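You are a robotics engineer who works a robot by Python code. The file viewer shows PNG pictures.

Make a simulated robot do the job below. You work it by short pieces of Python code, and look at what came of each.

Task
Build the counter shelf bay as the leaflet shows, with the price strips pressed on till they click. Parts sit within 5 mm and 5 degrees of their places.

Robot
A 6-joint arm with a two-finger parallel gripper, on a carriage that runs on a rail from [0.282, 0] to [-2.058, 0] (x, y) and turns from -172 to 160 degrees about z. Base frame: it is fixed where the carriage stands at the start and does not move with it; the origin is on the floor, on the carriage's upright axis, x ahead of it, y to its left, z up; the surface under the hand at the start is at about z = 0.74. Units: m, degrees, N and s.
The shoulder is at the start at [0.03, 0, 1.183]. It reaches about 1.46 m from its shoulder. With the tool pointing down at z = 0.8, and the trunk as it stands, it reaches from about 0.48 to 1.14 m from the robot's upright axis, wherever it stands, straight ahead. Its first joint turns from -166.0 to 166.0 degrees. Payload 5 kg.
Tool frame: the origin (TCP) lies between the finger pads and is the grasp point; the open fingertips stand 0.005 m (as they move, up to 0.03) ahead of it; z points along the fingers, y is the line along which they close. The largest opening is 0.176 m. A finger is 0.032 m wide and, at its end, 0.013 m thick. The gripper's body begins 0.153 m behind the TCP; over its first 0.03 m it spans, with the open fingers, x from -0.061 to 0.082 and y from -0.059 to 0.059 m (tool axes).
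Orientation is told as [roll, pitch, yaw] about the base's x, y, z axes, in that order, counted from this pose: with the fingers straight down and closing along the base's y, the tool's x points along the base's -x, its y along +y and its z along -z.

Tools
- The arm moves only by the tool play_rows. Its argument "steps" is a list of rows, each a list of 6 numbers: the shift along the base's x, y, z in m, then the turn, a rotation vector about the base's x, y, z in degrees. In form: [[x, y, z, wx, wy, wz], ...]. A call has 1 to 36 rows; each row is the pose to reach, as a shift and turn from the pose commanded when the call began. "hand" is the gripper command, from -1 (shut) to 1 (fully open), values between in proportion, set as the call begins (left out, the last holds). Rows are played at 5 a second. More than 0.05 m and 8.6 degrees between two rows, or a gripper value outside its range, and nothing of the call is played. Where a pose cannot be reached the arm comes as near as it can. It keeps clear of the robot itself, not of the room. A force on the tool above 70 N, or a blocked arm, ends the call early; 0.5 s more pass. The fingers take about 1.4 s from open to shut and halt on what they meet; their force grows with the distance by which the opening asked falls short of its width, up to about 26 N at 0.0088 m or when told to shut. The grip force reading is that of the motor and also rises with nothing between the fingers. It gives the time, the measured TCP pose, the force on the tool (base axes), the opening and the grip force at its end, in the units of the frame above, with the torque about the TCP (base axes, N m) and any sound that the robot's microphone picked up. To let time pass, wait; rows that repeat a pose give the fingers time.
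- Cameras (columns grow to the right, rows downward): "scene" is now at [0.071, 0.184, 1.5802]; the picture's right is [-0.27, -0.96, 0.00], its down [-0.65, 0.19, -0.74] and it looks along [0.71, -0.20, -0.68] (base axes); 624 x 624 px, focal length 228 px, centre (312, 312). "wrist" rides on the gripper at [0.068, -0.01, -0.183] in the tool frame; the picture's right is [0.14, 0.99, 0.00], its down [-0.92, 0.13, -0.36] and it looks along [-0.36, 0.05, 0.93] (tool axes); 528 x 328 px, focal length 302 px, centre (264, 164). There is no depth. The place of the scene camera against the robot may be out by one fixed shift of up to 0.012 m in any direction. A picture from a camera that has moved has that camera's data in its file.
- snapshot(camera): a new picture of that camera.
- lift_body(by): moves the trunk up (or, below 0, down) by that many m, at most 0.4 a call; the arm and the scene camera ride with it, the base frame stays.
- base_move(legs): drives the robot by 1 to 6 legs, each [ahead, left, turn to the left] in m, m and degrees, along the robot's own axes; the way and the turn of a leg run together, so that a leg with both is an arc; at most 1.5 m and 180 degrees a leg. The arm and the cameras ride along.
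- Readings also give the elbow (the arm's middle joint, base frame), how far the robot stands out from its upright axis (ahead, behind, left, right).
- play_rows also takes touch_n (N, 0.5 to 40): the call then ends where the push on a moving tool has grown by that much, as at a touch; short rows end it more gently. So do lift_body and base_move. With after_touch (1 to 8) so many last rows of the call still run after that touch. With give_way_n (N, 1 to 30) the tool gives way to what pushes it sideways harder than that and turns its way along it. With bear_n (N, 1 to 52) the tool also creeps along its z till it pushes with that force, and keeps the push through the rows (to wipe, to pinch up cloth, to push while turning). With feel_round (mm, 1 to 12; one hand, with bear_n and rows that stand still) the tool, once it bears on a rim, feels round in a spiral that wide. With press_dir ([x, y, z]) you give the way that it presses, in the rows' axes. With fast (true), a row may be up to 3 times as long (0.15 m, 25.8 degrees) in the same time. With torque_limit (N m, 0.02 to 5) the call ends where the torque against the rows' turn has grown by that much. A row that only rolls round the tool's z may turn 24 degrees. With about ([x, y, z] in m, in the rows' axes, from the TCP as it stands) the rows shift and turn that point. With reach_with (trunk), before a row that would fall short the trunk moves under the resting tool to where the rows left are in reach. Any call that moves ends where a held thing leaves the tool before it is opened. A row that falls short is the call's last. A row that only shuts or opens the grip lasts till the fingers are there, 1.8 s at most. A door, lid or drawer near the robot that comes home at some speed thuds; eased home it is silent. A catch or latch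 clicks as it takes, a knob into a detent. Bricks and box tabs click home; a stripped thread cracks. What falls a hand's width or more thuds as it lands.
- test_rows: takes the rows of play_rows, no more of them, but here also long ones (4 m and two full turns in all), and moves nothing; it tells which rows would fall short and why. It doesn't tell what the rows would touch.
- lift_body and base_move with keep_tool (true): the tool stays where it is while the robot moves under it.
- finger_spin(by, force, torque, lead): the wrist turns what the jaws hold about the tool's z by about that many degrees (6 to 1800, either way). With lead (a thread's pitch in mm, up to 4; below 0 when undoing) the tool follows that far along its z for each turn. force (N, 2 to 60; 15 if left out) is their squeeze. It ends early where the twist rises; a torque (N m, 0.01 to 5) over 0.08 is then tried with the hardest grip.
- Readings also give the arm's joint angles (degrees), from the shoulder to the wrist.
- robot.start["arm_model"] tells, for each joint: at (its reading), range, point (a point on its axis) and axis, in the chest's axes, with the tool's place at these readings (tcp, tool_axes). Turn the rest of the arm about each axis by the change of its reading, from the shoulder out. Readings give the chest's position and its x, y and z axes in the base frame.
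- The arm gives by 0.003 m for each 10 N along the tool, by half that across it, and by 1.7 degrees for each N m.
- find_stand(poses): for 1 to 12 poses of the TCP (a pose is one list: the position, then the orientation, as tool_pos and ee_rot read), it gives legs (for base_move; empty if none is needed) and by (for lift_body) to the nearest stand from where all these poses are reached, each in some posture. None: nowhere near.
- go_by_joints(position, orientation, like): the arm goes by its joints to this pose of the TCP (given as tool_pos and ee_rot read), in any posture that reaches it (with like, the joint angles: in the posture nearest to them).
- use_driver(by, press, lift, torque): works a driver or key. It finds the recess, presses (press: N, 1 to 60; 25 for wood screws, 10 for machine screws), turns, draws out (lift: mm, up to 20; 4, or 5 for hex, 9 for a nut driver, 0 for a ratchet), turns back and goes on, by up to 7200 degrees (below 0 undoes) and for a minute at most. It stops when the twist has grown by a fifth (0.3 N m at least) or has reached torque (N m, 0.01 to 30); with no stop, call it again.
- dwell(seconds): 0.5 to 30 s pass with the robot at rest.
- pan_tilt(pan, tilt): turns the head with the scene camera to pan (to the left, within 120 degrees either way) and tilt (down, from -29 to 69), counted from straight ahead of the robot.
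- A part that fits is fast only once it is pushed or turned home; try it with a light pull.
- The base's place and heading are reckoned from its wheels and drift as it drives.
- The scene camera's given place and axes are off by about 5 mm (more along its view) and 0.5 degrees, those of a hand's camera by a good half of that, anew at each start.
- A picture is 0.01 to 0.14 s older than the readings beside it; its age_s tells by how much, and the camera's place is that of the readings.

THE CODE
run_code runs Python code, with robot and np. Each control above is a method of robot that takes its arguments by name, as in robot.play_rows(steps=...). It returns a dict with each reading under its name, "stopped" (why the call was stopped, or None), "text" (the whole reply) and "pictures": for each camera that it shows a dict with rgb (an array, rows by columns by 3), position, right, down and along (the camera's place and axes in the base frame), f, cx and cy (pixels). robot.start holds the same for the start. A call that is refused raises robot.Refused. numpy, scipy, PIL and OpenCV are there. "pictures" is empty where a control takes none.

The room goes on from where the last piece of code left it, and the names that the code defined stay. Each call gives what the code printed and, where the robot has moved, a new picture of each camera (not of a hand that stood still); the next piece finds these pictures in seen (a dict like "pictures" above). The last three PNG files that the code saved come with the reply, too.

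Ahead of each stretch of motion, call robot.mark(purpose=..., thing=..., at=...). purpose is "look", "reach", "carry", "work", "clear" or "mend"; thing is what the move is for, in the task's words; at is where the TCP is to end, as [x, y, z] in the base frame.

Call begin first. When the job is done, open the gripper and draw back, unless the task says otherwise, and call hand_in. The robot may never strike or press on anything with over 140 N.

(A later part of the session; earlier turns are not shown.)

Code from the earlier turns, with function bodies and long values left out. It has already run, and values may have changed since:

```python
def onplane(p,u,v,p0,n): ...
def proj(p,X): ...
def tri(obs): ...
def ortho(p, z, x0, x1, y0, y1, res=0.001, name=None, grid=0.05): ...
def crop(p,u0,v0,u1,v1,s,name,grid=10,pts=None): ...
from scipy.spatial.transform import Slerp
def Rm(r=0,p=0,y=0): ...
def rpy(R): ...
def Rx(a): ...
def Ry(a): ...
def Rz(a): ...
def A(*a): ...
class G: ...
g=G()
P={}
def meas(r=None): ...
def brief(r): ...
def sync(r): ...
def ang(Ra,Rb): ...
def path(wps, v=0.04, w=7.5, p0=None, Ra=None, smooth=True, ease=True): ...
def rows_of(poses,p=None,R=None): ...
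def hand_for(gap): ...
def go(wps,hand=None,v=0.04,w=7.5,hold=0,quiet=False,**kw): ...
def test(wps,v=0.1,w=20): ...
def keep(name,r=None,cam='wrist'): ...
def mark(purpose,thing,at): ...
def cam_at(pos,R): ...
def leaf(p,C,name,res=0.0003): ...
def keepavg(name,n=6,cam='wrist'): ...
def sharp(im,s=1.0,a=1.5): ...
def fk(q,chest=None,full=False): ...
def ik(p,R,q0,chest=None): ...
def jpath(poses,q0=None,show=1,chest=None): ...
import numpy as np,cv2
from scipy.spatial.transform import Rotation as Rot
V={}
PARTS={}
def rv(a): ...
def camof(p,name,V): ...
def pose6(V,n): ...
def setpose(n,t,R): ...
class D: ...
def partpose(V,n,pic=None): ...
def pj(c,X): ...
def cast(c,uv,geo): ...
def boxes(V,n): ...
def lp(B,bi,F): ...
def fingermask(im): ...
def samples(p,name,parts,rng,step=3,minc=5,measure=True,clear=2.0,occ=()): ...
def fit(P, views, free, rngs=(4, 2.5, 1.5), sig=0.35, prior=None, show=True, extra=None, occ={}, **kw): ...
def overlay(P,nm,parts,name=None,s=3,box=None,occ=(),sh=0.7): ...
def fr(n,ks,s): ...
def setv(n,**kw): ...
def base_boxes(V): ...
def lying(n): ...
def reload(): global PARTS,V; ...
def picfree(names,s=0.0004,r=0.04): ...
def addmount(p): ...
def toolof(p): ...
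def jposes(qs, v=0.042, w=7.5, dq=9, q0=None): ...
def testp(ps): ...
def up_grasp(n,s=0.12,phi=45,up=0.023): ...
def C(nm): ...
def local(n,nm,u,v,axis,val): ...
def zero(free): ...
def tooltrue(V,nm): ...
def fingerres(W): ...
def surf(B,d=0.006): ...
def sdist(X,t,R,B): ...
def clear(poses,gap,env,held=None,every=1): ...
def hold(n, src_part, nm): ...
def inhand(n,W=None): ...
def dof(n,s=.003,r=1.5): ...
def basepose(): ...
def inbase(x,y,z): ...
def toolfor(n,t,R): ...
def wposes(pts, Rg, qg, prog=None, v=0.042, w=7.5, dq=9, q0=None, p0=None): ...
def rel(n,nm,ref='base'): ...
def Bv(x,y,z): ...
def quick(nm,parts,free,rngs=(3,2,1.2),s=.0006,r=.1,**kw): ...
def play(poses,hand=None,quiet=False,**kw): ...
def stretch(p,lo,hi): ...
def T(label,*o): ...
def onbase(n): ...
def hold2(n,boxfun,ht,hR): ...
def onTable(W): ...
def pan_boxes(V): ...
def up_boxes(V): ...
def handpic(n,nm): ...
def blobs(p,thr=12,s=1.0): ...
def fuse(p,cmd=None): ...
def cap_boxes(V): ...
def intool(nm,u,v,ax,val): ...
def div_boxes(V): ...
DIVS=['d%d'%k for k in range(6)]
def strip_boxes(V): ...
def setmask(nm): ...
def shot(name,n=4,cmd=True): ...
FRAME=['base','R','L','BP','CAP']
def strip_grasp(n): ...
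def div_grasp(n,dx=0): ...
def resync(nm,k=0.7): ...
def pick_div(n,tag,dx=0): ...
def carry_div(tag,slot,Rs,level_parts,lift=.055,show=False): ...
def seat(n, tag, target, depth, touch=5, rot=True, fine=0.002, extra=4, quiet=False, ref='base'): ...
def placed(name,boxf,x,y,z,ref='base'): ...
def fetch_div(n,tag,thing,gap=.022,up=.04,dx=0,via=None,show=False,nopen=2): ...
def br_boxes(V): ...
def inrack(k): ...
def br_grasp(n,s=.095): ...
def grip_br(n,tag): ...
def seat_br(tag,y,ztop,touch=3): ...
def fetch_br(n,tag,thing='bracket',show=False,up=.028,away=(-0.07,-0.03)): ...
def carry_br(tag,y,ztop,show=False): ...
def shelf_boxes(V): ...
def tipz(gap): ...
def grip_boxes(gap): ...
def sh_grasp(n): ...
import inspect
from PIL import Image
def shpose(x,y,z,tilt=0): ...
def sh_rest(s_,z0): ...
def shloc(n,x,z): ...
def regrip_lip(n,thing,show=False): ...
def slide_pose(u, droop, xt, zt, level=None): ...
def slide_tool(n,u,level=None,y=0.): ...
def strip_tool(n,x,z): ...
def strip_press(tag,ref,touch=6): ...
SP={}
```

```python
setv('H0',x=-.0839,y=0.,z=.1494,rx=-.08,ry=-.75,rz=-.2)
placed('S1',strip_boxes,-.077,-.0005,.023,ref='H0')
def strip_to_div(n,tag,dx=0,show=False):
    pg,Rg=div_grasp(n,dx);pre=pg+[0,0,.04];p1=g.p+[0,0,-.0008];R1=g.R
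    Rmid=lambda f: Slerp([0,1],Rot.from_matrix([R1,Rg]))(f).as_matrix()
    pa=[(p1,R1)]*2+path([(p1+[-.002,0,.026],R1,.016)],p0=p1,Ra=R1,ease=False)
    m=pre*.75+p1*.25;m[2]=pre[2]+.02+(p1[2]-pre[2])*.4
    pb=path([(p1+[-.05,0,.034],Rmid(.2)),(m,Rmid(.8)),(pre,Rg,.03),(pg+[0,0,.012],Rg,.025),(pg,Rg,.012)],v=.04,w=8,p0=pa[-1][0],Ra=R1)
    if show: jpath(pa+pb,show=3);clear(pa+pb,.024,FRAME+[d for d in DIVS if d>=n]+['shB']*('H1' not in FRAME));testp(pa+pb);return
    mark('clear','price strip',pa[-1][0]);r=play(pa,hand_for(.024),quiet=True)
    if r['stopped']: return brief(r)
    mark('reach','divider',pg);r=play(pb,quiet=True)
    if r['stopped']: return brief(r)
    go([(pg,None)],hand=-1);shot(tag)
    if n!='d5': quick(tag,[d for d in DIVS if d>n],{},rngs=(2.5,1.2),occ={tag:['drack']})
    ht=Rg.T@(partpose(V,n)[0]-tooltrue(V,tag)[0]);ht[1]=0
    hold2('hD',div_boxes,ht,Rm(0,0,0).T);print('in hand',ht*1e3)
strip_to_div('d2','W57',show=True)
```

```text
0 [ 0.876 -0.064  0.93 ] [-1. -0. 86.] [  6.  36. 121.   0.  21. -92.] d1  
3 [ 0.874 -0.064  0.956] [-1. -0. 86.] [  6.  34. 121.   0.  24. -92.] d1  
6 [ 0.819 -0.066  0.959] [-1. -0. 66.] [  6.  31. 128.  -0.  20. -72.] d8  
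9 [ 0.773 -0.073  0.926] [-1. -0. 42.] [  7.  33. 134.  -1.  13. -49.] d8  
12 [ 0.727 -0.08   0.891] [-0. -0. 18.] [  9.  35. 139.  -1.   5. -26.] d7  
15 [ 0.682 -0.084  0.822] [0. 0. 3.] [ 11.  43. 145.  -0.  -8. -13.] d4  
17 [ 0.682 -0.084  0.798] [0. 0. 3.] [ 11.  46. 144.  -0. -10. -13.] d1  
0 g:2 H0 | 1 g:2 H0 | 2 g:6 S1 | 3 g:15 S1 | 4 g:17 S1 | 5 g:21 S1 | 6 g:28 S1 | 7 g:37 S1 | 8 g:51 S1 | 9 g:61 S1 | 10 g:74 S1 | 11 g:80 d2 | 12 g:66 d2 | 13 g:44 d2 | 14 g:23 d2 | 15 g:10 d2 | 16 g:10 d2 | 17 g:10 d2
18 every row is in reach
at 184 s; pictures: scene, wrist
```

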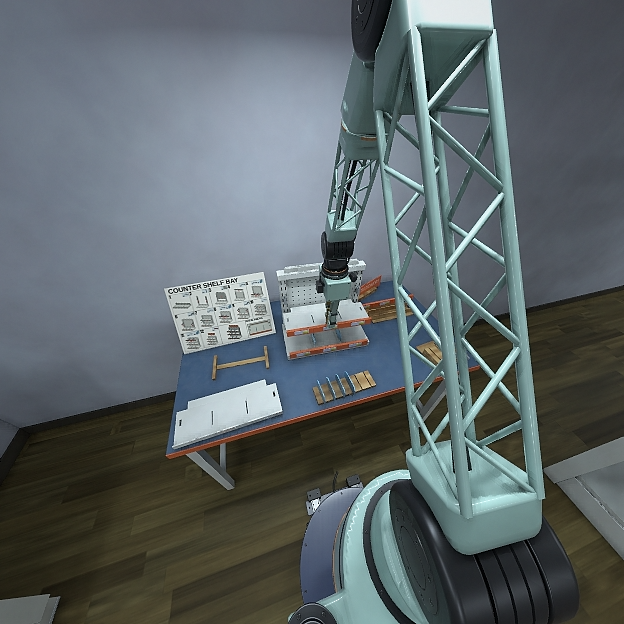

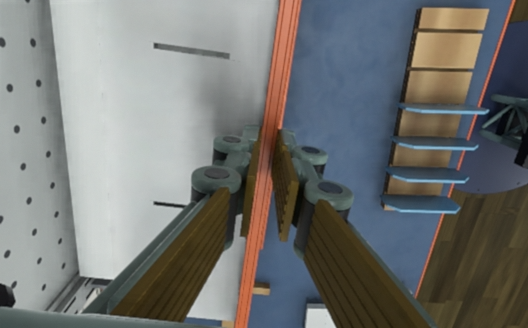

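```python
strip_to_div('d2','W57')
def slotw(n,y): 
    t,R=partpose(V,n); return t+R@A(-.0178,y,.010),R
def carry_div2(tag,n,y,show=False,hov=.014):
    slot,Rs=slotw(n,y);goal=toolfor('hD',slot+[0,0,hov],Rs);p0=g.p.copy();gp=goal[0]
    top=gp[2]+.022
    m1=p0*.8+gp*.2;m1[2]=p0[2]+.028+(top-p0[2]-.028)*.6
    m2=p0*.52+gp*.48;m2[2]=top+.002
    m3=p0*.12+gp*.88;m3[2]=top
    ps=path([(p0+[0,0,.028],g.R,.02),(m1,g.R),(m2,goal[1]),(m3,goal[1],.03),(gp+[0,0,.008],goal[1],.02),(gp,goal[1],.01)],v=.042)
    if show: jpath(ps,show=3);clear(ps,.003,FRAME,('d0',inhand('hD')));testp(ps);return
    mark('carry','divider',gp-[0,0,hov]);r=play(ps+[ps[-1]]);shot(tag)
    quick(tag,[n,'hD'],{'hD.x':.0007,'hD.y':.0004,'hD.rz':.3},rngs=(2,1.2),occ={tag:[f for f in FRAME if f!=n]})
    rel('hD',tag,n)
carry_div2('W58','H0',-.06,True)
```

```text
time 189.3 | tool_pos [0.6805, -0.0858, 0.7981] | ee_rot [0.1, 0.2, 3.1] | force [0.0, 0.5, -0.5] | torque [0.0, 0.0, -0.03] | f_gap 0.0029 | f_force 20.0 | joint angles [10.8, 45.9, 0.0, 144.1, -0.9, -9.8, -13.0]
   >> mean force: [0.3, 0.03, 0.01]
   >> joints allow a turn about the tool's z of: [180.0, -160.0]
W57 measured minus commanded: mm [-0.3 -0.3 -0.2] deg [0.16 0.24 0.14]
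W57/d3 n51 m0.24  W57/d4 n77 m0.21  W57/d5 n82 m0.13
W57.dx=-0.7(0.4)  W57.dy=-0.8(0.2)  W57.dz=0.5(0.3)  W57.drx=-0.00(0.08)  W57.dry=0.05(0.08)  W57.drz=0.03(0.06)
in hand [-1.2588  0.     43.7546]
0 [ 0.682 -0.084  0.809] [0. 0. 3.] [ 11.  45. 144.  -0.  -9. -13.] d1  
3 [ 0.724 -0.092  0.905] [0. 0. 3.] [ 10.  34. 139.   0.   7. -13.] d7  
6 [ 0.812 -0.107  0.981] [-0. -1. -4.] [ 10.  29. 127.   0.  23.  -7.] d4  
9 [ 0.901 -0.123  0.979] [-0. -1. -4.] [ 10.  34. 116.   0.  29.  -7.] d4  
12 [ 0.93  -0.128  0.957] [-0. -1. -4.] [ 10.  37. 112.   0.  30.  -7.] d0  
0 g:131 S1 h:130 S0 | 1 g:139 S1 h:127 S0 | 2 g:143 S1 h:115 S0 | 3 g:123 S1 h:98 S1 | 4 g:100 S1 h:71 S1 | 5 g:74 S1 h:41 S1 | 6 g:57 S1 h:28 S1 | 7 g:42 S1 h:15 S1 | 8 g:40 S1 h:14 S1 | 9 g:39 S1 h:13 S1 | 10 g:39 S1 h:15 S1 | 11 g:34 H0 h:8 H0 | 12 g:29 H0 h:4 H0
13 every row is in reach
at 189 s; pictures: scene, wrist
```

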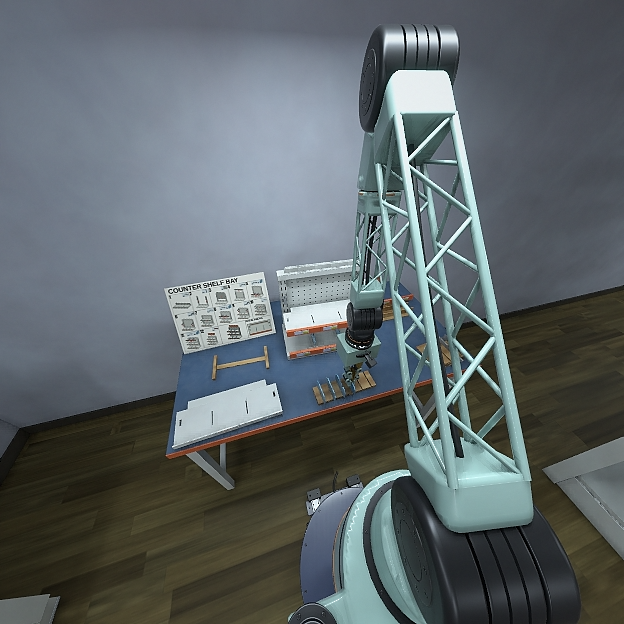

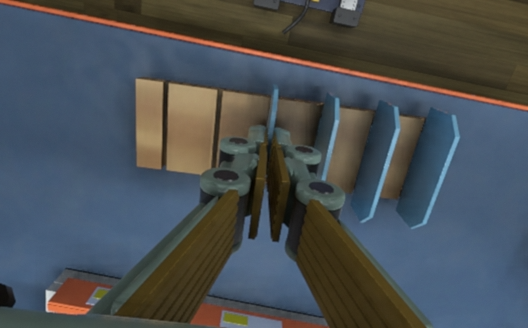

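```python
carry_div2('W58','H0',-.06)
overlay(P,'W58',FRAME+['hD'],'o58.png',3,box=(100,0,430,328))
```

```text
time 192.4 | tool_pos [0.9285, -0.1278, 0.9575] | ee_rot [-0.2, -0.9, -3.5] | force [-0.1, -0.4, 0.1] | torque [-0.03, -0.06, 0.0] | f_gap 0.0029 | f_force 20.7 | joint angles [10.3, 37.3, 0.0, 112.3, -0.2, 29.6, -6.6]
   >> joints allow a turn about the tool's z of: [180.0, -160.0]
W58 measured minus commanded: mm [-0.3  0.1 -0.1] deg [-0.07 -0.09  0.01]
W58/H0 n173 m0.10  W58/hD n29 m0.18
hD.x=0.0(0.2)  hD.y=0.1(0.1)  hD.rz=-0.03(0.26)  W58.dx=-0.4(0.3)  W58.dy=0.2(0.2)  W58.dz=-0.1(0.1)  W58.drx=-0.10(0.04)  W58.dry=0.12(0.06)  W58.drz=-0.05(0.03)
hD in H0 mm [-18.7 -60.1  23.6] deg [-0.18  0.02 -0.07]
at 192 s; pictures: scene, wrist, o58.png
```

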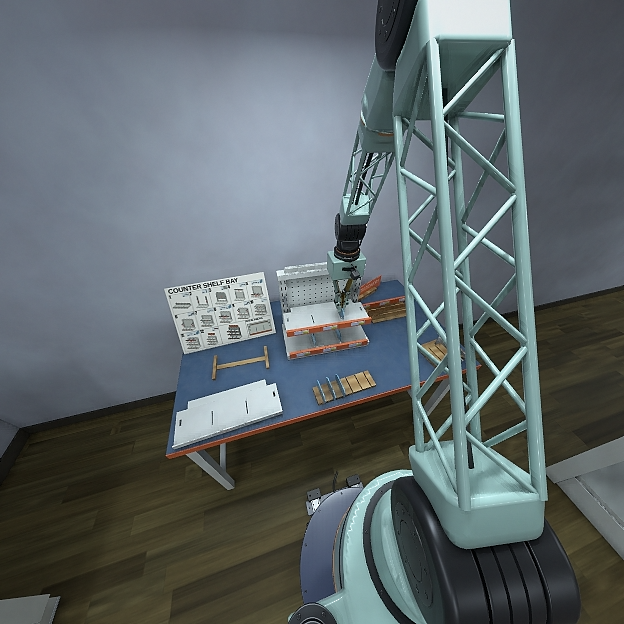

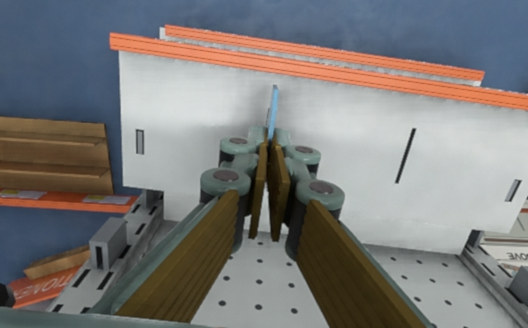

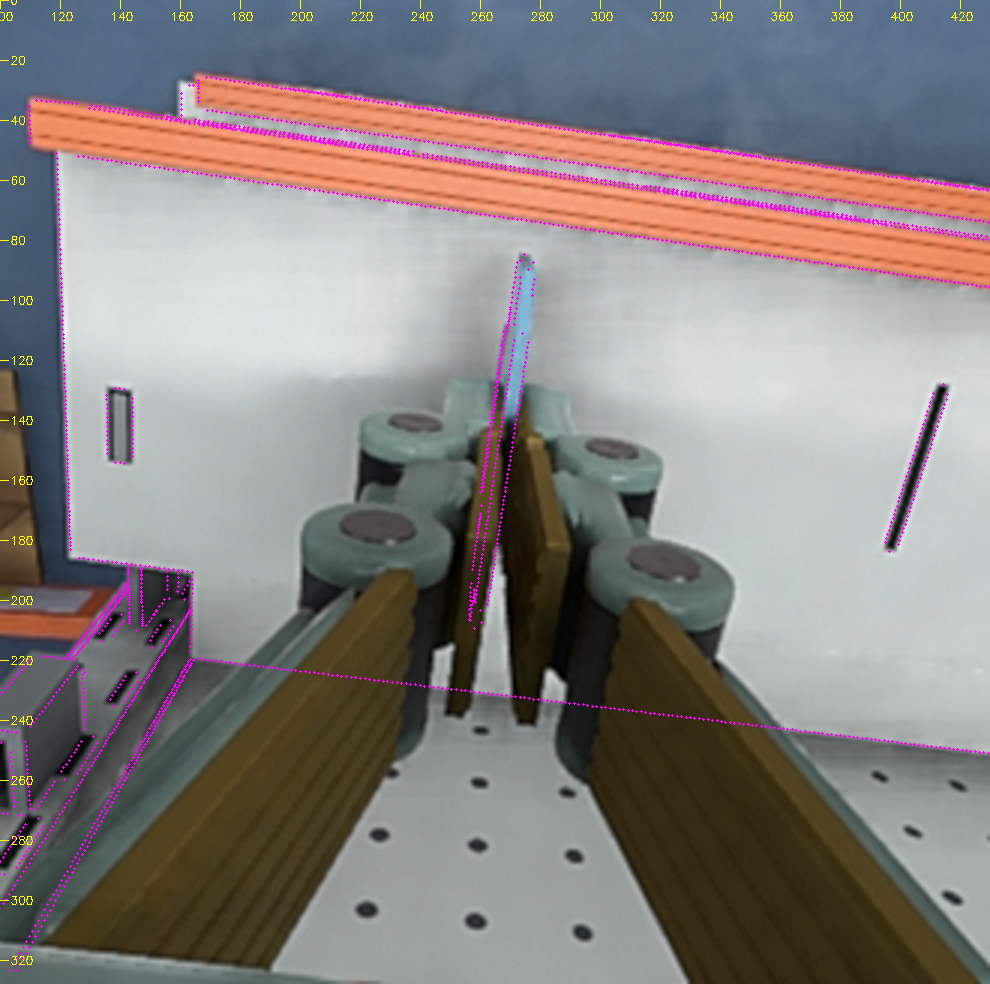

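```python
r=seat('hD','W58',(-17.8,-60),10,touch=4,rot=False,ref='H0')
shot('W59',cmd=False)
quick('W59',['H0','hD'],{'hD.x':.0005,'hD.z':.0005},rngs=(2,1.2),s=.001,occ={'W59':[f for f in FRAME if f!='H0']})
rel('hD','W59','H0')
```

```text
hD in H0 mm [-18.7 -60.1  23.6] deg [-0.18  0.02 -0.07]
time 194.9 | tool_pos [0.9309, -0.129, 0.9424] | ee_rot [-0.2, -0.7, -3.5] | force [0.2, 0.1, 1.3] | torque [0.0, -0.03, -0.02] | f_gap 0.0029 | f_force 19.9 | joint angles [10.3, 38.5, 0.0, 112.4, -0.2, 28.5, -6.7]
   >> joints allow a turn about the tool's z of: [180.0, -160.0]
   >> stopped in row 10: the force on the tool changed by as much as was asked; the commanded pose now lies on the row's line, as far along as the tool got
went down 14.7 of 13.6 mm
W59 measured minus commanded: mm [ 1.  -1.1 -0.9] deg [-0.06  0.05  0.04]
W59/H0 n165 m0.11  W59/hD n22 m0.19
hD.x=-0.1(0.2)  hD.z=-0.1(0.5)  W59.dx=-1.3(0.3)  W59.dy=0.7(0.3)  W59.dz=0.4(0.1)  W59.drx=-0.03(0.05)  W59.dry=0.11(0.07)  W59.drz=-0.06(0.03)
hD in H0 mm [-17.7 -60.4   8.6] deg [-0.11  0.15 -0.05]
at 195 s; pictures: scene, wrist
```

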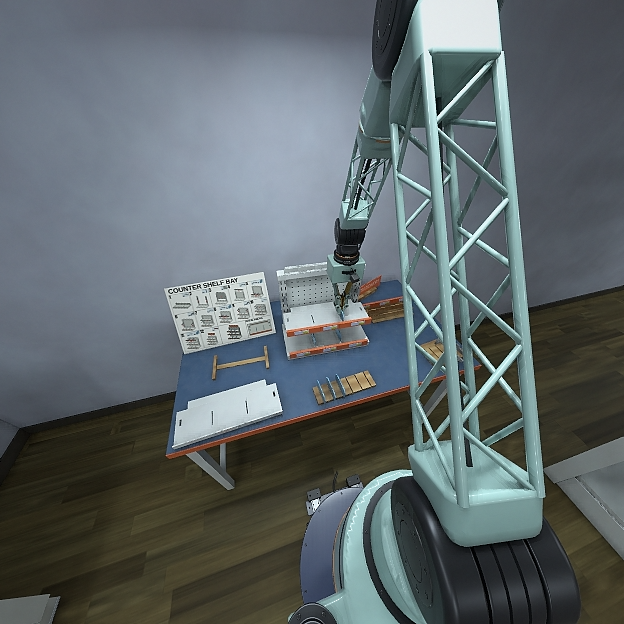

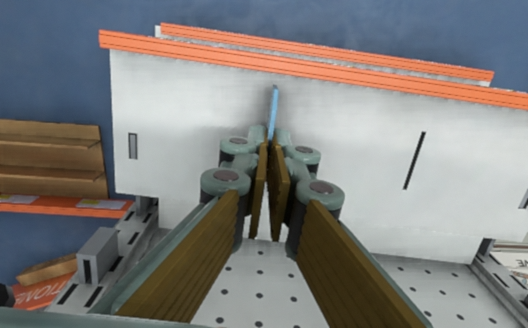

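```python
placed('D2',div_boxes,-.0178,-.06,.010,ref='H0')
fetch_div('d3','W60','divider',show=True)
```

```text
0 [ 0.931 -0.128  0.942] [-0. -1. -4.] [ 10.  38. 112.   0.  28.  -7.] d0  
3 [ 0.931 -0.128  0.971] [-0. -1. -4.] [ 10.  36. 112.   0.  31.  -7.] d2  
6 [ 0.837 -0.096  0.959] [-0. -0. -1.] [  9.  32. 125.   0.  22.  -8.] d5  
9 [ 0.738 -0.064  0.905] [-0. -0.  3.] [  7.  34. 138.   0.   8. -10.] d5  
12 [ 0.682 -0.045  0.842] [0. 0. 3.] [  6.  41. 145.  -0.  -6.  -9.] d5  
15 [ 0.68  -0.044  0.798] [0. 0. 3.] [  6.  46. 145.  -0. -11.  -9.] d1  
0 g:9 D2 | 1 g:9 D2 | 2 g:9 D2 | 3 g:10 D2 | 4 g:18 D2 | 5 g:17 D2 | 6 g:24 S1 | 7 g:48 S1 | 8 g:81 S1 | 9 g:80 d3 | 10 g:60 d3 | 11 g:38 d3 | 12 g:19 d3 | 13 g:9 d3 | 14 g:9 d3 | 15 g:9 d3
at 195 s; pictures: none, as the robot has not moved
```

```python
fetch_div('d3','W60','divider')
carry_div2('W61','H0',.06,True)
```

```text
time 200.1 | tool_pos [0.6788, -0.0444, 0.798] | ee_rot [-0.1, 0.1, 3.1] | force [0.2, -0.2, -0.6] | torque [-0.02, 0.02, -0.01] | f_gap 0.0027 | f_force 20.2 | joint angles [5.5, 46.2, 0.0, 145.2, 0.6, -11.4, -9.3]
   >> mean force: [0.1, -0.12, -0.1]
   >> joints allow a turn about the tool's z of: [180.0, -160.0]
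W60 measured minus commanded: mm [-0.   0.1 -0.3] deg [-0.06  0.04  0.15]
W60/d4 n47 m0.34  W60/d5 n59 m0.17
W60.dx=-0.1(0.4)  W60.dy=-0.2(0.3)  W60.dz=-0.3(0.4)  W60.drx=-0.06(0.08)  W60.dry=0.00(0.08)  W60.drz=0.04(0.08)
in hand [-0.1479  0.     42.899 ]
0 [ 0.68  -0.044  0.809] [0. 0. 3.] [  6.  45. 145.  -0. -10.  -9.] d1  
3 [ 0.72  -0.039  0.897] [0. 0. 3.] [  4.  34. 141.   0.   5.  -7.] d6  
6 [ 0.802 -0.027  0.979] [-0. -1. -3.] [  3.  29. 129.  -0.  21.   1.] d5  
9 [ 0.886 -0.015  0.979] [-0. -1. -4.] [  1.  33. 119.  -0.  27.   2.] d4  
12 [ 0.939 -0.008  0.96 ] [-0. -1. -4.] [  1.  37. 113.  -0.  30.   3.] d1  
13 [ 0.939 -0.008  0.956] [-0. -1. -4.] [  1.  37. 113.  -0.  29.   3.] d0  
0 g:135 S1 h:135 S0 | 1 g:142 S1 h:134 S0 | 2 g:148 S1 h:121 S0 | 3 g:131 S1 h:108 S1 | 4 g:112 S1 h:84 S1 | 5 g:84 S1 h:54 S1 | 6 g:67 S1 h:35 S1 | 7 g:48 S1 h:23 S1 | 8 g:40 S1 h:15 S1 | 9 g:39 S1 h:14 S1 | 10 g:38 S1 h:12 S1 | 11 g:40 S1 h:14 S1 | 12 g:33 H0 h:8 H0 | 13 g:29 H0 h:4 H0
14 every row is in reach
at 200 s; pictures: scene, wrist
```

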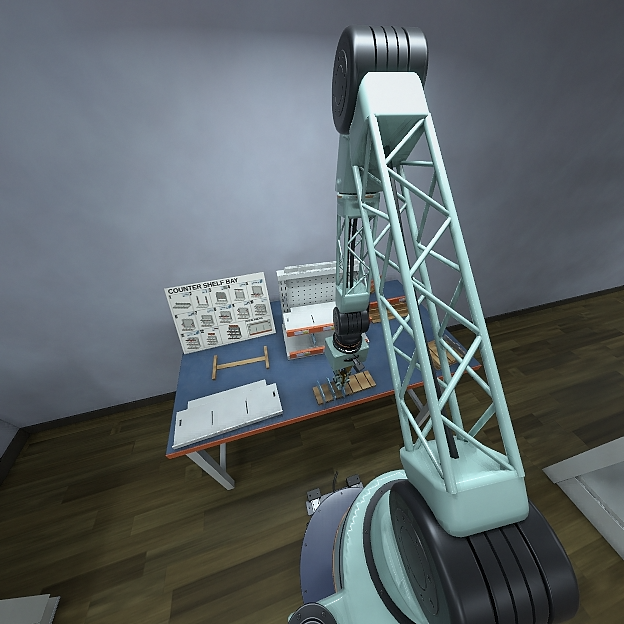

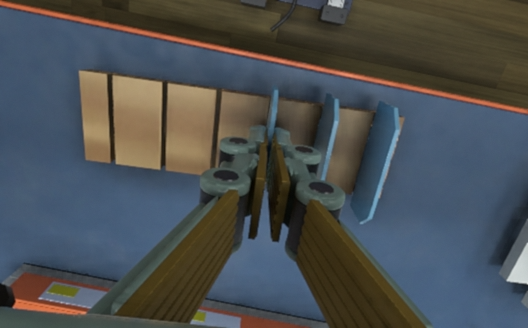

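```python
carry_div2('W61','H0',.06)
overlay(P,'W61',FRAME+['hD'],'o61.png',3,box=(100,0,430,328))
```

```text
time 203.2 | tool_pos [0.9374, -0.0087, 0.9543] | ee_rot [0.0, -0.6, -3.6] | force [0.0, 0.4, -2.0] | torque [-0.01, -0.02, -0.05] | f_gap 0.0027 | f_force 19.9 | joint angles [0.7, 37.3, 0.0, 112.6, -0.1, 29.4, 2.8]
   >> joints allow a turn about the tool's z of: [170.0, -170.0]
W61 measured minus commanded: mm [-0.1 -0.2 -0.5] deg [0.12 0.14 0.02]
W61/H0 n134 m0.10  W61/hD n38 m0.24
hD.x=1.2(0.2)  hD.y=0.1(0.1)  hD.rz=-0.00(0.25)  W61.dx=-0.1(0.3)  W61.dy=-0.3(0.4)  W61.dz=-1.0(0.2)  W61.drx=-0.09(0.06)  W61.dry=0.08(0.07)  W61.drz=0.01(0.04)
hD in H0 mm [-17.1  59.4  22.4] deg [0.02 0.22 0.03]
at 203 s; pictures: scene, wrist, o61.png
```

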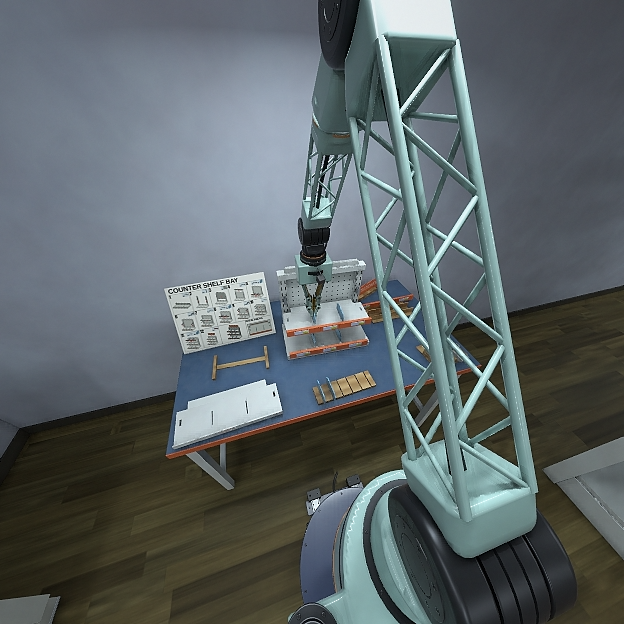

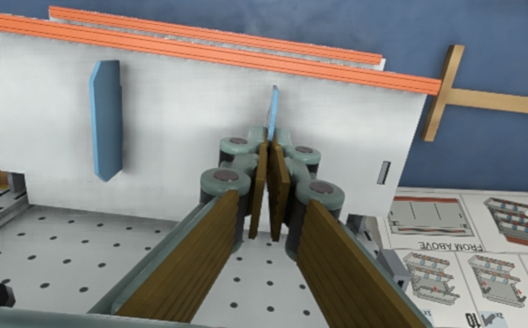

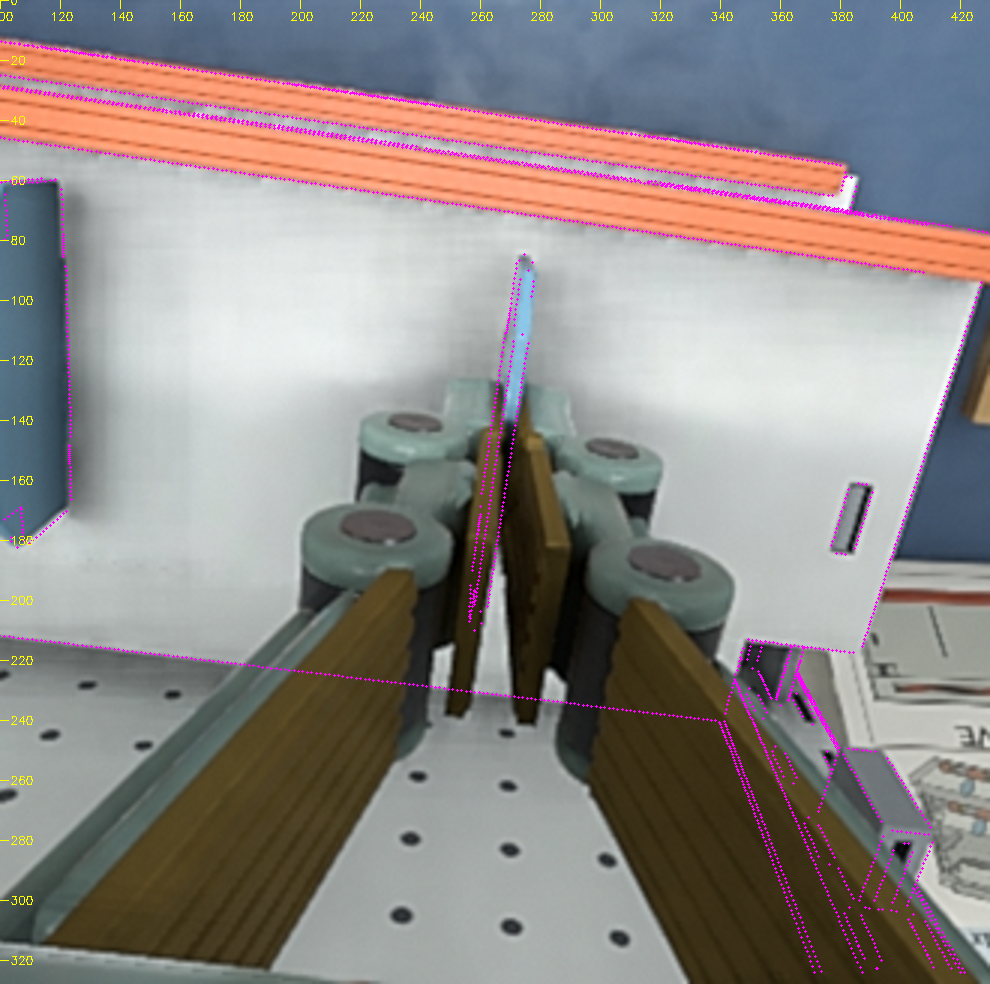

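```python
r=seat('hD','W61',(-17.7,59.9),10,touch=4,rot=False,ref='H0')
shot('W62',cmd=False)
quick('W62',['H0','hD','D2'],{'hD.x':.0005,'hD.z':.0005,**fr('D2','x z',.001),**fr('D2','rx ry',1.)},rngs=(2,1.2),s=.001,occ={'W62':[f for f in FRAME if f not in('H0','D2')]})
rel('hD','W62','H0')
```

```text
hD in H0 mm [-17.1  59.4  22.4] deg [0.02 0.22 0.03]
time 205.9 | tool_pos [0.9379, -0.0076, 0.9415] | ee_rot [0.1, -0.7, -3.6] | force [-0.7, 0.2, 1.5] | torque [-0.01, -0.04, -0.02] | f_gap 0.0027 | f_force 20.0 | joint angles [0.6, 38.3, 0.0, 113.0, 0.0, 27.9, 2.9]
   >> joints allow a turn about the tool's z of: [170.0, -170.0]
   >> stopped in row 10: the force on the tool changed by as much as was asked; the commanded pose now lies on the row's line, as far along as the tool got
went down 14.6 of 12.4 mm
W62 measured minus commanded: mm [-0.2 -0.3 -0.8] deg [ 0.21 -0.02 -0.02]
W62/H0 n132 m0.09  W62/hD n20 m0.17  W62/D2 n91 m0.13
hD.x=1.2(0.2)  hD.z=0.1(0.5)  D2.x=-18.7(0.2)  D2.z=11.1(0.4)  D2.rx=-0.63(0.16)  D2.ry=-0.17(0.21)  W62.dx=-0.2(0.3)  W62.dy=0.5(0.4)  W62.dz=0.1(0.2)  W62.drx=-0.17(0.06)  W62.dry=0.05(0.08)  W62.drz=0.04(0.04)
hD in H0 mm [-17.8  60.2   8.7] deg [0.04 0.03 0.01]
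at 206 s; pictures: scene, wrist
```

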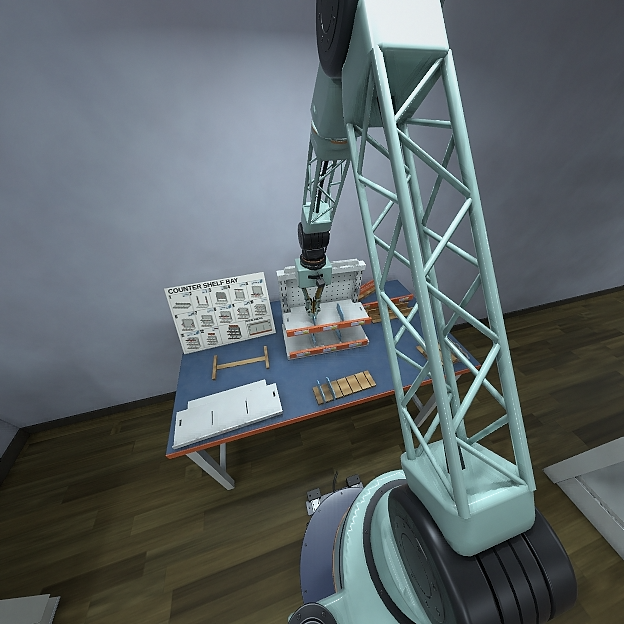

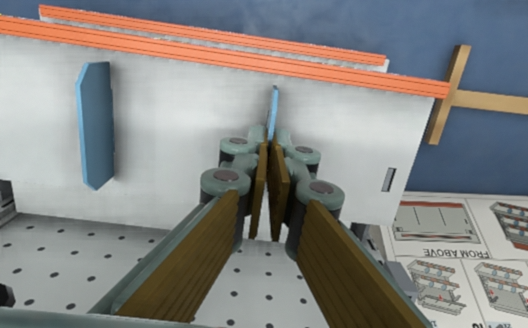

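```python
setv('D2',x=-.018,z=.010,rx=0,ry=0)
placed('D3',div_boxes,-.0178,.06,.010,ref='H0')
fetch_br('b2','W63','divider',show=True,up=.032,away=(-0.075,-0.04))
```

```text
0 [ 0.938 -0.008  0.942] [-0. -1. -4.] [  1.  38. 113.  -0.  28.   3.] d0  
4 [ 0.904 -0.025  0.977] [-0. -1. -4.] [  2.  34. 117.  -0.  29.   2.] d4  
8 [ 0.819 -0.177  0.955] [-0. -1. -1.] [ 17.  33. 125.   1.  21. -17.] d6  
12 [ 0.759 -0.351  0.92 ] [ 0. -2.  3.] [ 34.  36. 124.   4.  18. -40.] d6  
16 [ 0.701 -0.516  0.882] [ 0. -3.  6.] [ 49.  42. 116.   6.  21. -60.] d4  
20 [ 0.676 -0.566  0.813] [ 0. -3.  6.] [ 53.  49. 112.   8.  17. -66.] d1  
21 [ 0.676 -0.566  0.808] [ 0. -3.  6.] [ 53.  49. 112.   8.  17. -66.] d0  
0 g:8 D3 | 1 g:8 D3 | 2 g:8 D3 | 3 g:8 D3 | 4 g:9 D3 | 5 g:32 D3 | 6 g:29 D2 | 7 g:28 S1 | 8 g:31 S1 | 9 g:40 S1 | 10 g:54 S1 | 11 g:78 S1 | 12 g:110 S1 | 13 g:114 rackb | 14 g:95 rackb | 15 g:81 b2 | 16 g:53 b2 | 17 g:36 b2 | 18 g:23 b2 | 19 g:8 b2 | 20 g:6 rackb | 21 g:1 rackb
at 206 s; pictures: none, as the robot has not moved
```

```python
fetch_br('b2','W63','divider',up=.032,away=(-0.075,-0.04))
overlay(P,'W63',['hK','b3','rackb'],'o63.png',3,box=(100,0,430,328))
carry_br('W64',-.165,.255,show=True)
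```

```text
time 212.1 | tool_pos [0.6745, -0.5669, 0.8062] | ee_rot [-0.1, -2.4, 5.9] | force [0.1, -0.5, 0.3] | torque [0.02, -0.02, -0.04] | f_gap 0.0041 | f_force 21.8 | joint angles [52.7, 49.3, 0.0, 112.4, 6.9, 17.1, -65.2]
   >> mean force: [0.14, 0.2, 0.33]
   >> joints allow a turn about the tool's z of: [240.0, -100.0]
W63 measured minus commanded: mm [-0.2 -0.2 -0.6] deg [-0.09  0.18  0.18]
W63/b3 n18 m0.40
W63.dx=0.0(0.5)  W63.dy=-0.0(0.3)  W63.dz=0.0(0.6)  W63.drx=-0.00(0.09)  W63.dry=-0.00(0.09)  W63.drz=-0.01(0.10)
in hand [-95.3044   0.      13.9039] -0.18474887428574055
0 [ 0.676 -0.566  0.822] [ 0. -3.  6.] [ 53.  48. 113.   7.  18. -65.] d1  
4 [ 0.702 -0.491  0.94 ] [ 0. -2.  3.] [ 47.  37. 117.   4.  25. -53.] d7  
8 [ 0.765 -0.348  1.021] [ 0.  0. -3.] [ 33.  29. 119.  -0.  32. -29.] d4  
12 [ 0.872 -0.23   1.048] [ 0.  0. -3.] [ 20.  30. 113.  -0.  38. -16.] d3  
15 [ 0.918 -0.232  1.043] [ 0.  0. -3.] [ 19.  33. 107.  -0.  40. -15.] d1  
0 g:15 rackb h:6 rackb | 1 g:40 rackb h:11 rackb | 2 g:74 rackb h:44 rackb | 3 g:111 rackb h:83 rackb | 4 g:134 rackb h:109 rackb | 5 g:158 rackb h:136 rackb | 6 g:185 rackb h:167 rackb | 7 g:176 S1 h:149 S1 | 8 g:143 S1 h:116 S1 | 9 g:116 S1 h:89 S1 | 10 g:102 S1 h:75 S1 | 11 g:106 S1 h:51 R | 12 g:107 S1 h:26 R | 13 g:90 R h:7 R | 14 g:76 R h:6 R | 15 g:72 R h:3 R
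16 every row is in reach
at 212 s; pictures: scene, wrist, o63.png
```

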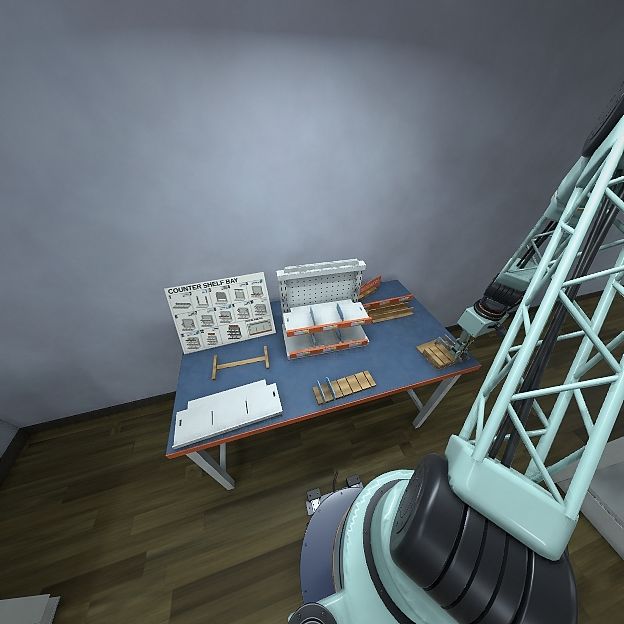

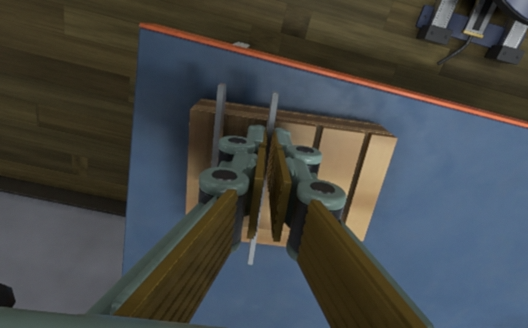

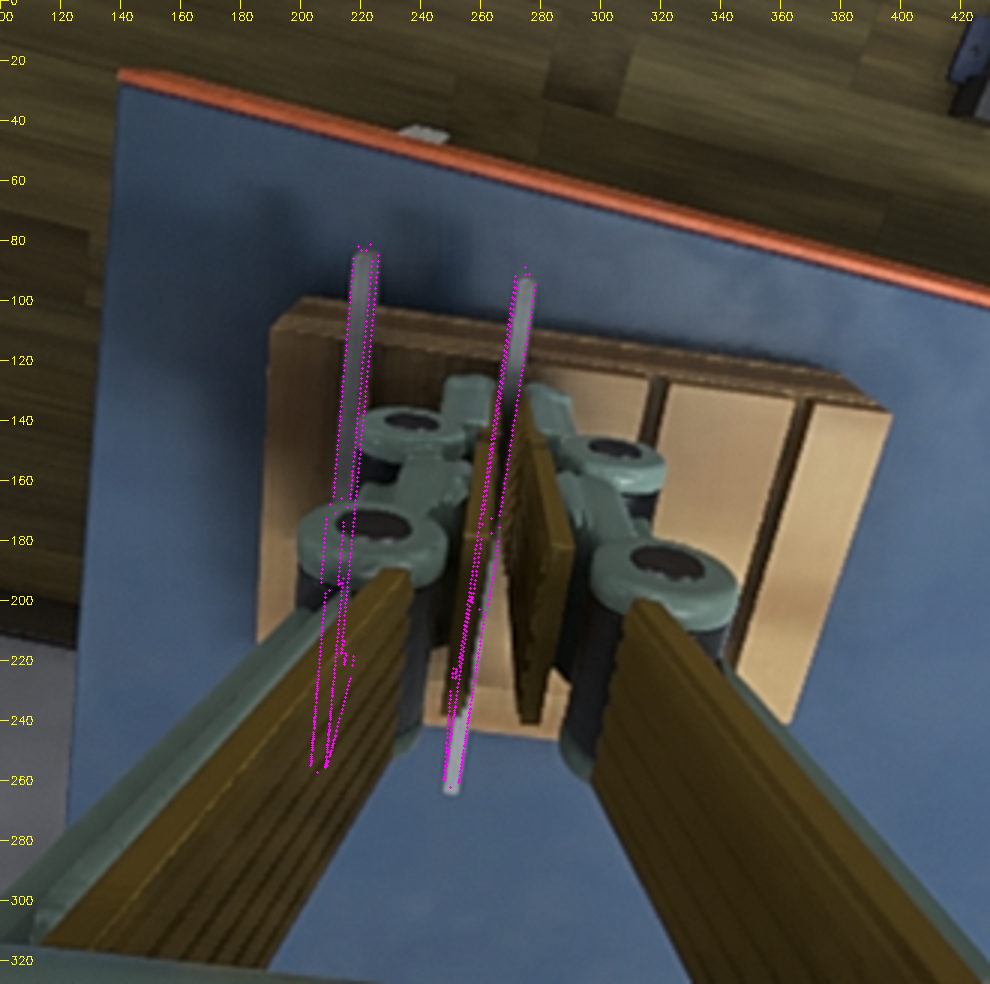

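```python
V['hK.x']=.0015
quick('W63',['hK'],{'hK.x':.002,'hK.y':.0004,'hK.rz':.3},rngs=(3,2,1.2),s=.00003,r=.005)
print(inhand('hK')[0]*1e3)
overlay(P,'W63',['hK','b3'],'o63.png',5,box=(190,70,330,280))
```

```text
W63/hK n26 m0.07
hK.x=2.0(0.3)  hK.y=0.1(0.1)  hK.rz=-0.04(0.06)  W63.dx=0.0(0.0)  W63.dy=0.0(0.0)  W63.dz=0.0(0.0)  W63.drx=-0.00(0.00)  W63.dry=0.00(0.00)  W63.drz=0.00(0.00)
[-97.3222  -0.0019  13.8974]
at 212 s; pictures: o63.png
```

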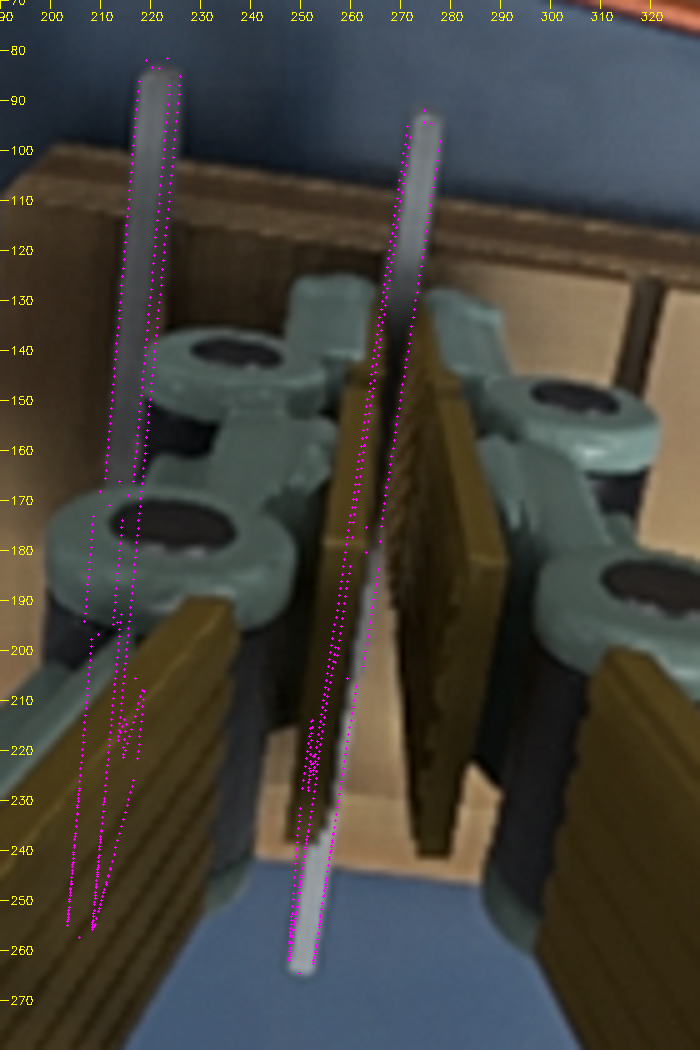

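```python
carry_br('W64',-.165,.255)
quick('W64',['R','H0','hK','BP'],{'hK.x':.0007,'hK.y':.0003,'hK.rz':.2},rngs=(2.5,1.5,1.2),s=.0007,occ={'W64':[f for f in FRAME if f not in('H0','R','BP')]})
rel('hK','W64')
overlay(P,'W64',FRAME+['hK'],'o64.png',4,box=(150,60,400,328))
```

```text
time 215.8 | tool_pos [0.9147, -0.2328, 1.0431] | ee_rot [0.3, 0.3, -3.2] | force [-1.0, -0.5, -0.9] | torque [0.02, -0.01, 0.02] | f_gap 0.0041 | f_force 21.9 | joint angles [18.8, 32.6, 0.0, 107.3, 0.2, 40.5, -15.8]
   >> joints allow a turn about the tool's z of: [180.0, -150.0]
W64 measured minus commanded: mm [-0.  -0.2 -0.1] deg [0.27 0.08 0.13]
W64/R n39 m0.11  W64/H0 n75 m0.11  W64/hK n18 m0.15
hK.x=1.4(0.2)  hK.y=0.3(0.1)  hK.rz=-0.04(0.16)  W64.dx=0.4(0.5)  W64.dy=0.8(0.3)  W64.dz=-0.5(0.4)  W64.drx=-0.19(0.05)  W64.dry=0.07(0.07)  W64.drz=0.12(0.05)
hK in base mm [ -15.6 -164.2  288.1] deg [0.07 0.15 0.25]
at 216 s; pictures: scene, wrist, o64.png
```

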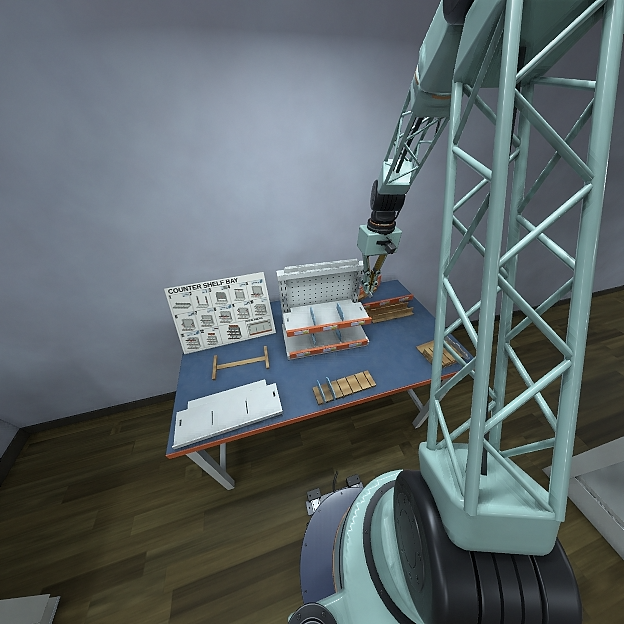

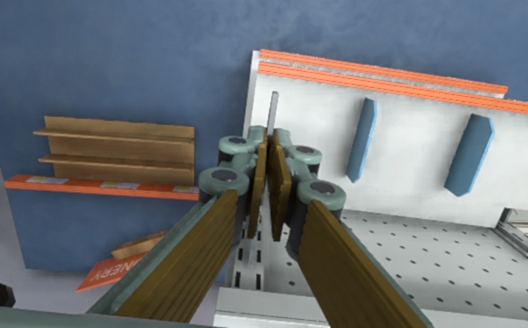

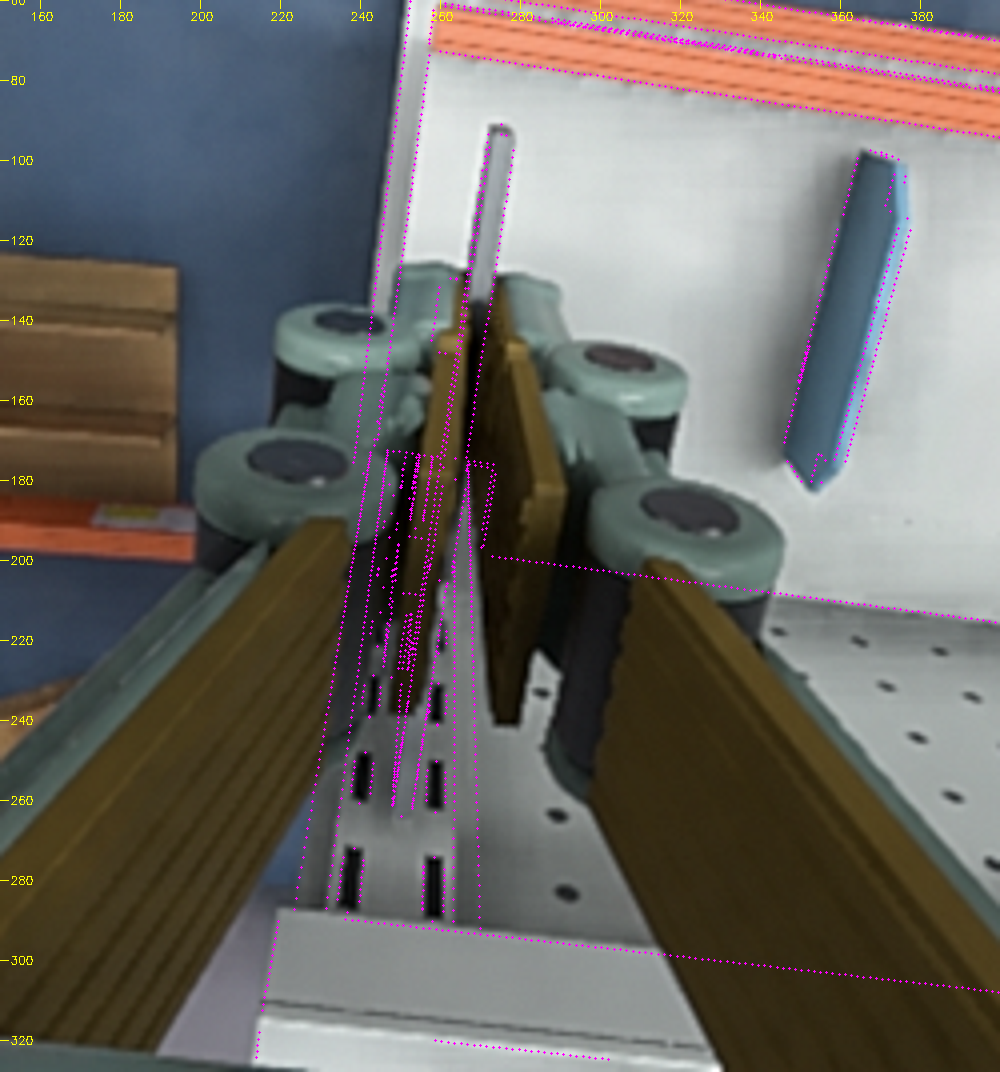

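```python
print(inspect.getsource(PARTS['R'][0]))
a,b=rel('R','W64'); rel('L','W64')
print({k:round(v*1e3,2) for k,v in V.items() if k.startswith('U.') or k.startswith('UP.')})
V['hK.y']=.00015
quick('W64',['R','CAP'],{},rngs=(1.5,1.2),s=.0008,r=.08,occ={'W64':['hK']+[f for f in FRAME if f not in('R','CAP')]})
rel('hK','W64'); rel('hK','W64','R')
overlay(P,'W64',FRAME+['hK'],'o64.png',10,box=(215,220,305,328))
Image.fromarray(P['W64']['rgb'][220:328,215:305]).resize((900,1080),Image.BICUBIC).save('c64.png')
```

```text
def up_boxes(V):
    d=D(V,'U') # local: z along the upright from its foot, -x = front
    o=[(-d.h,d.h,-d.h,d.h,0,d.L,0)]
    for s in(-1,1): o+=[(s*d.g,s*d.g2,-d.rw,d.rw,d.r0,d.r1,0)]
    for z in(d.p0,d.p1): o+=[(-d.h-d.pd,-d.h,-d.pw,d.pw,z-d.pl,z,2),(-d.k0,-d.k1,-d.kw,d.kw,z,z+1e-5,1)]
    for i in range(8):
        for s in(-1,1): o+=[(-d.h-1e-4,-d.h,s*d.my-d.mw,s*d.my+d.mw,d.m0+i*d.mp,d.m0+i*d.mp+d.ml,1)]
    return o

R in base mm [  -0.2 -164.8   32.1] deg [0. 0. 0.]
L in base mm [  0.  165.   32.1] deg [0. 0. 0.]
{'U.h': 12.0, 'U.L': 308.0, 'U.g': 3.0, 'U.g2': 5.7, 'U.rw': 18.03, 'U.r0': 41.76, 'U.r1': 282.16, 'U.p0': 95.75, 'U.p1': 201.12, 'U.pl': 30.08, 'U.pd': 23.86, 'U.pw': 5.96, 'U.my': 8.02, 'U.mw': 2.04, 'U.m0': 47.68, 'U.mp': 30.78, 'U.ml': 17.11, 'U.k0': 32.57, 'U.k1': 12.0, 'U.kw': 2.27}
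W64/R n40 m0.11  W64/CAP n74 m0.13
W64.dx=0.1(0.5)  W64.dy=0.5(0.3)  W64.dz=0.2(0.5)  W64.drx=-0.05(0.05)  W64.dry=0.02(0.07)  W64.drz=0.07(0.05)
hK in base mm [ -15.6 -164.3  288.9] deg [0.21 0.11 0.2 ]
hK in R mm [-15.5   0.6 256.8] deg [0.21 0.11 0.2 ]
at 216 s; pictures: o64.png, c64.png
```

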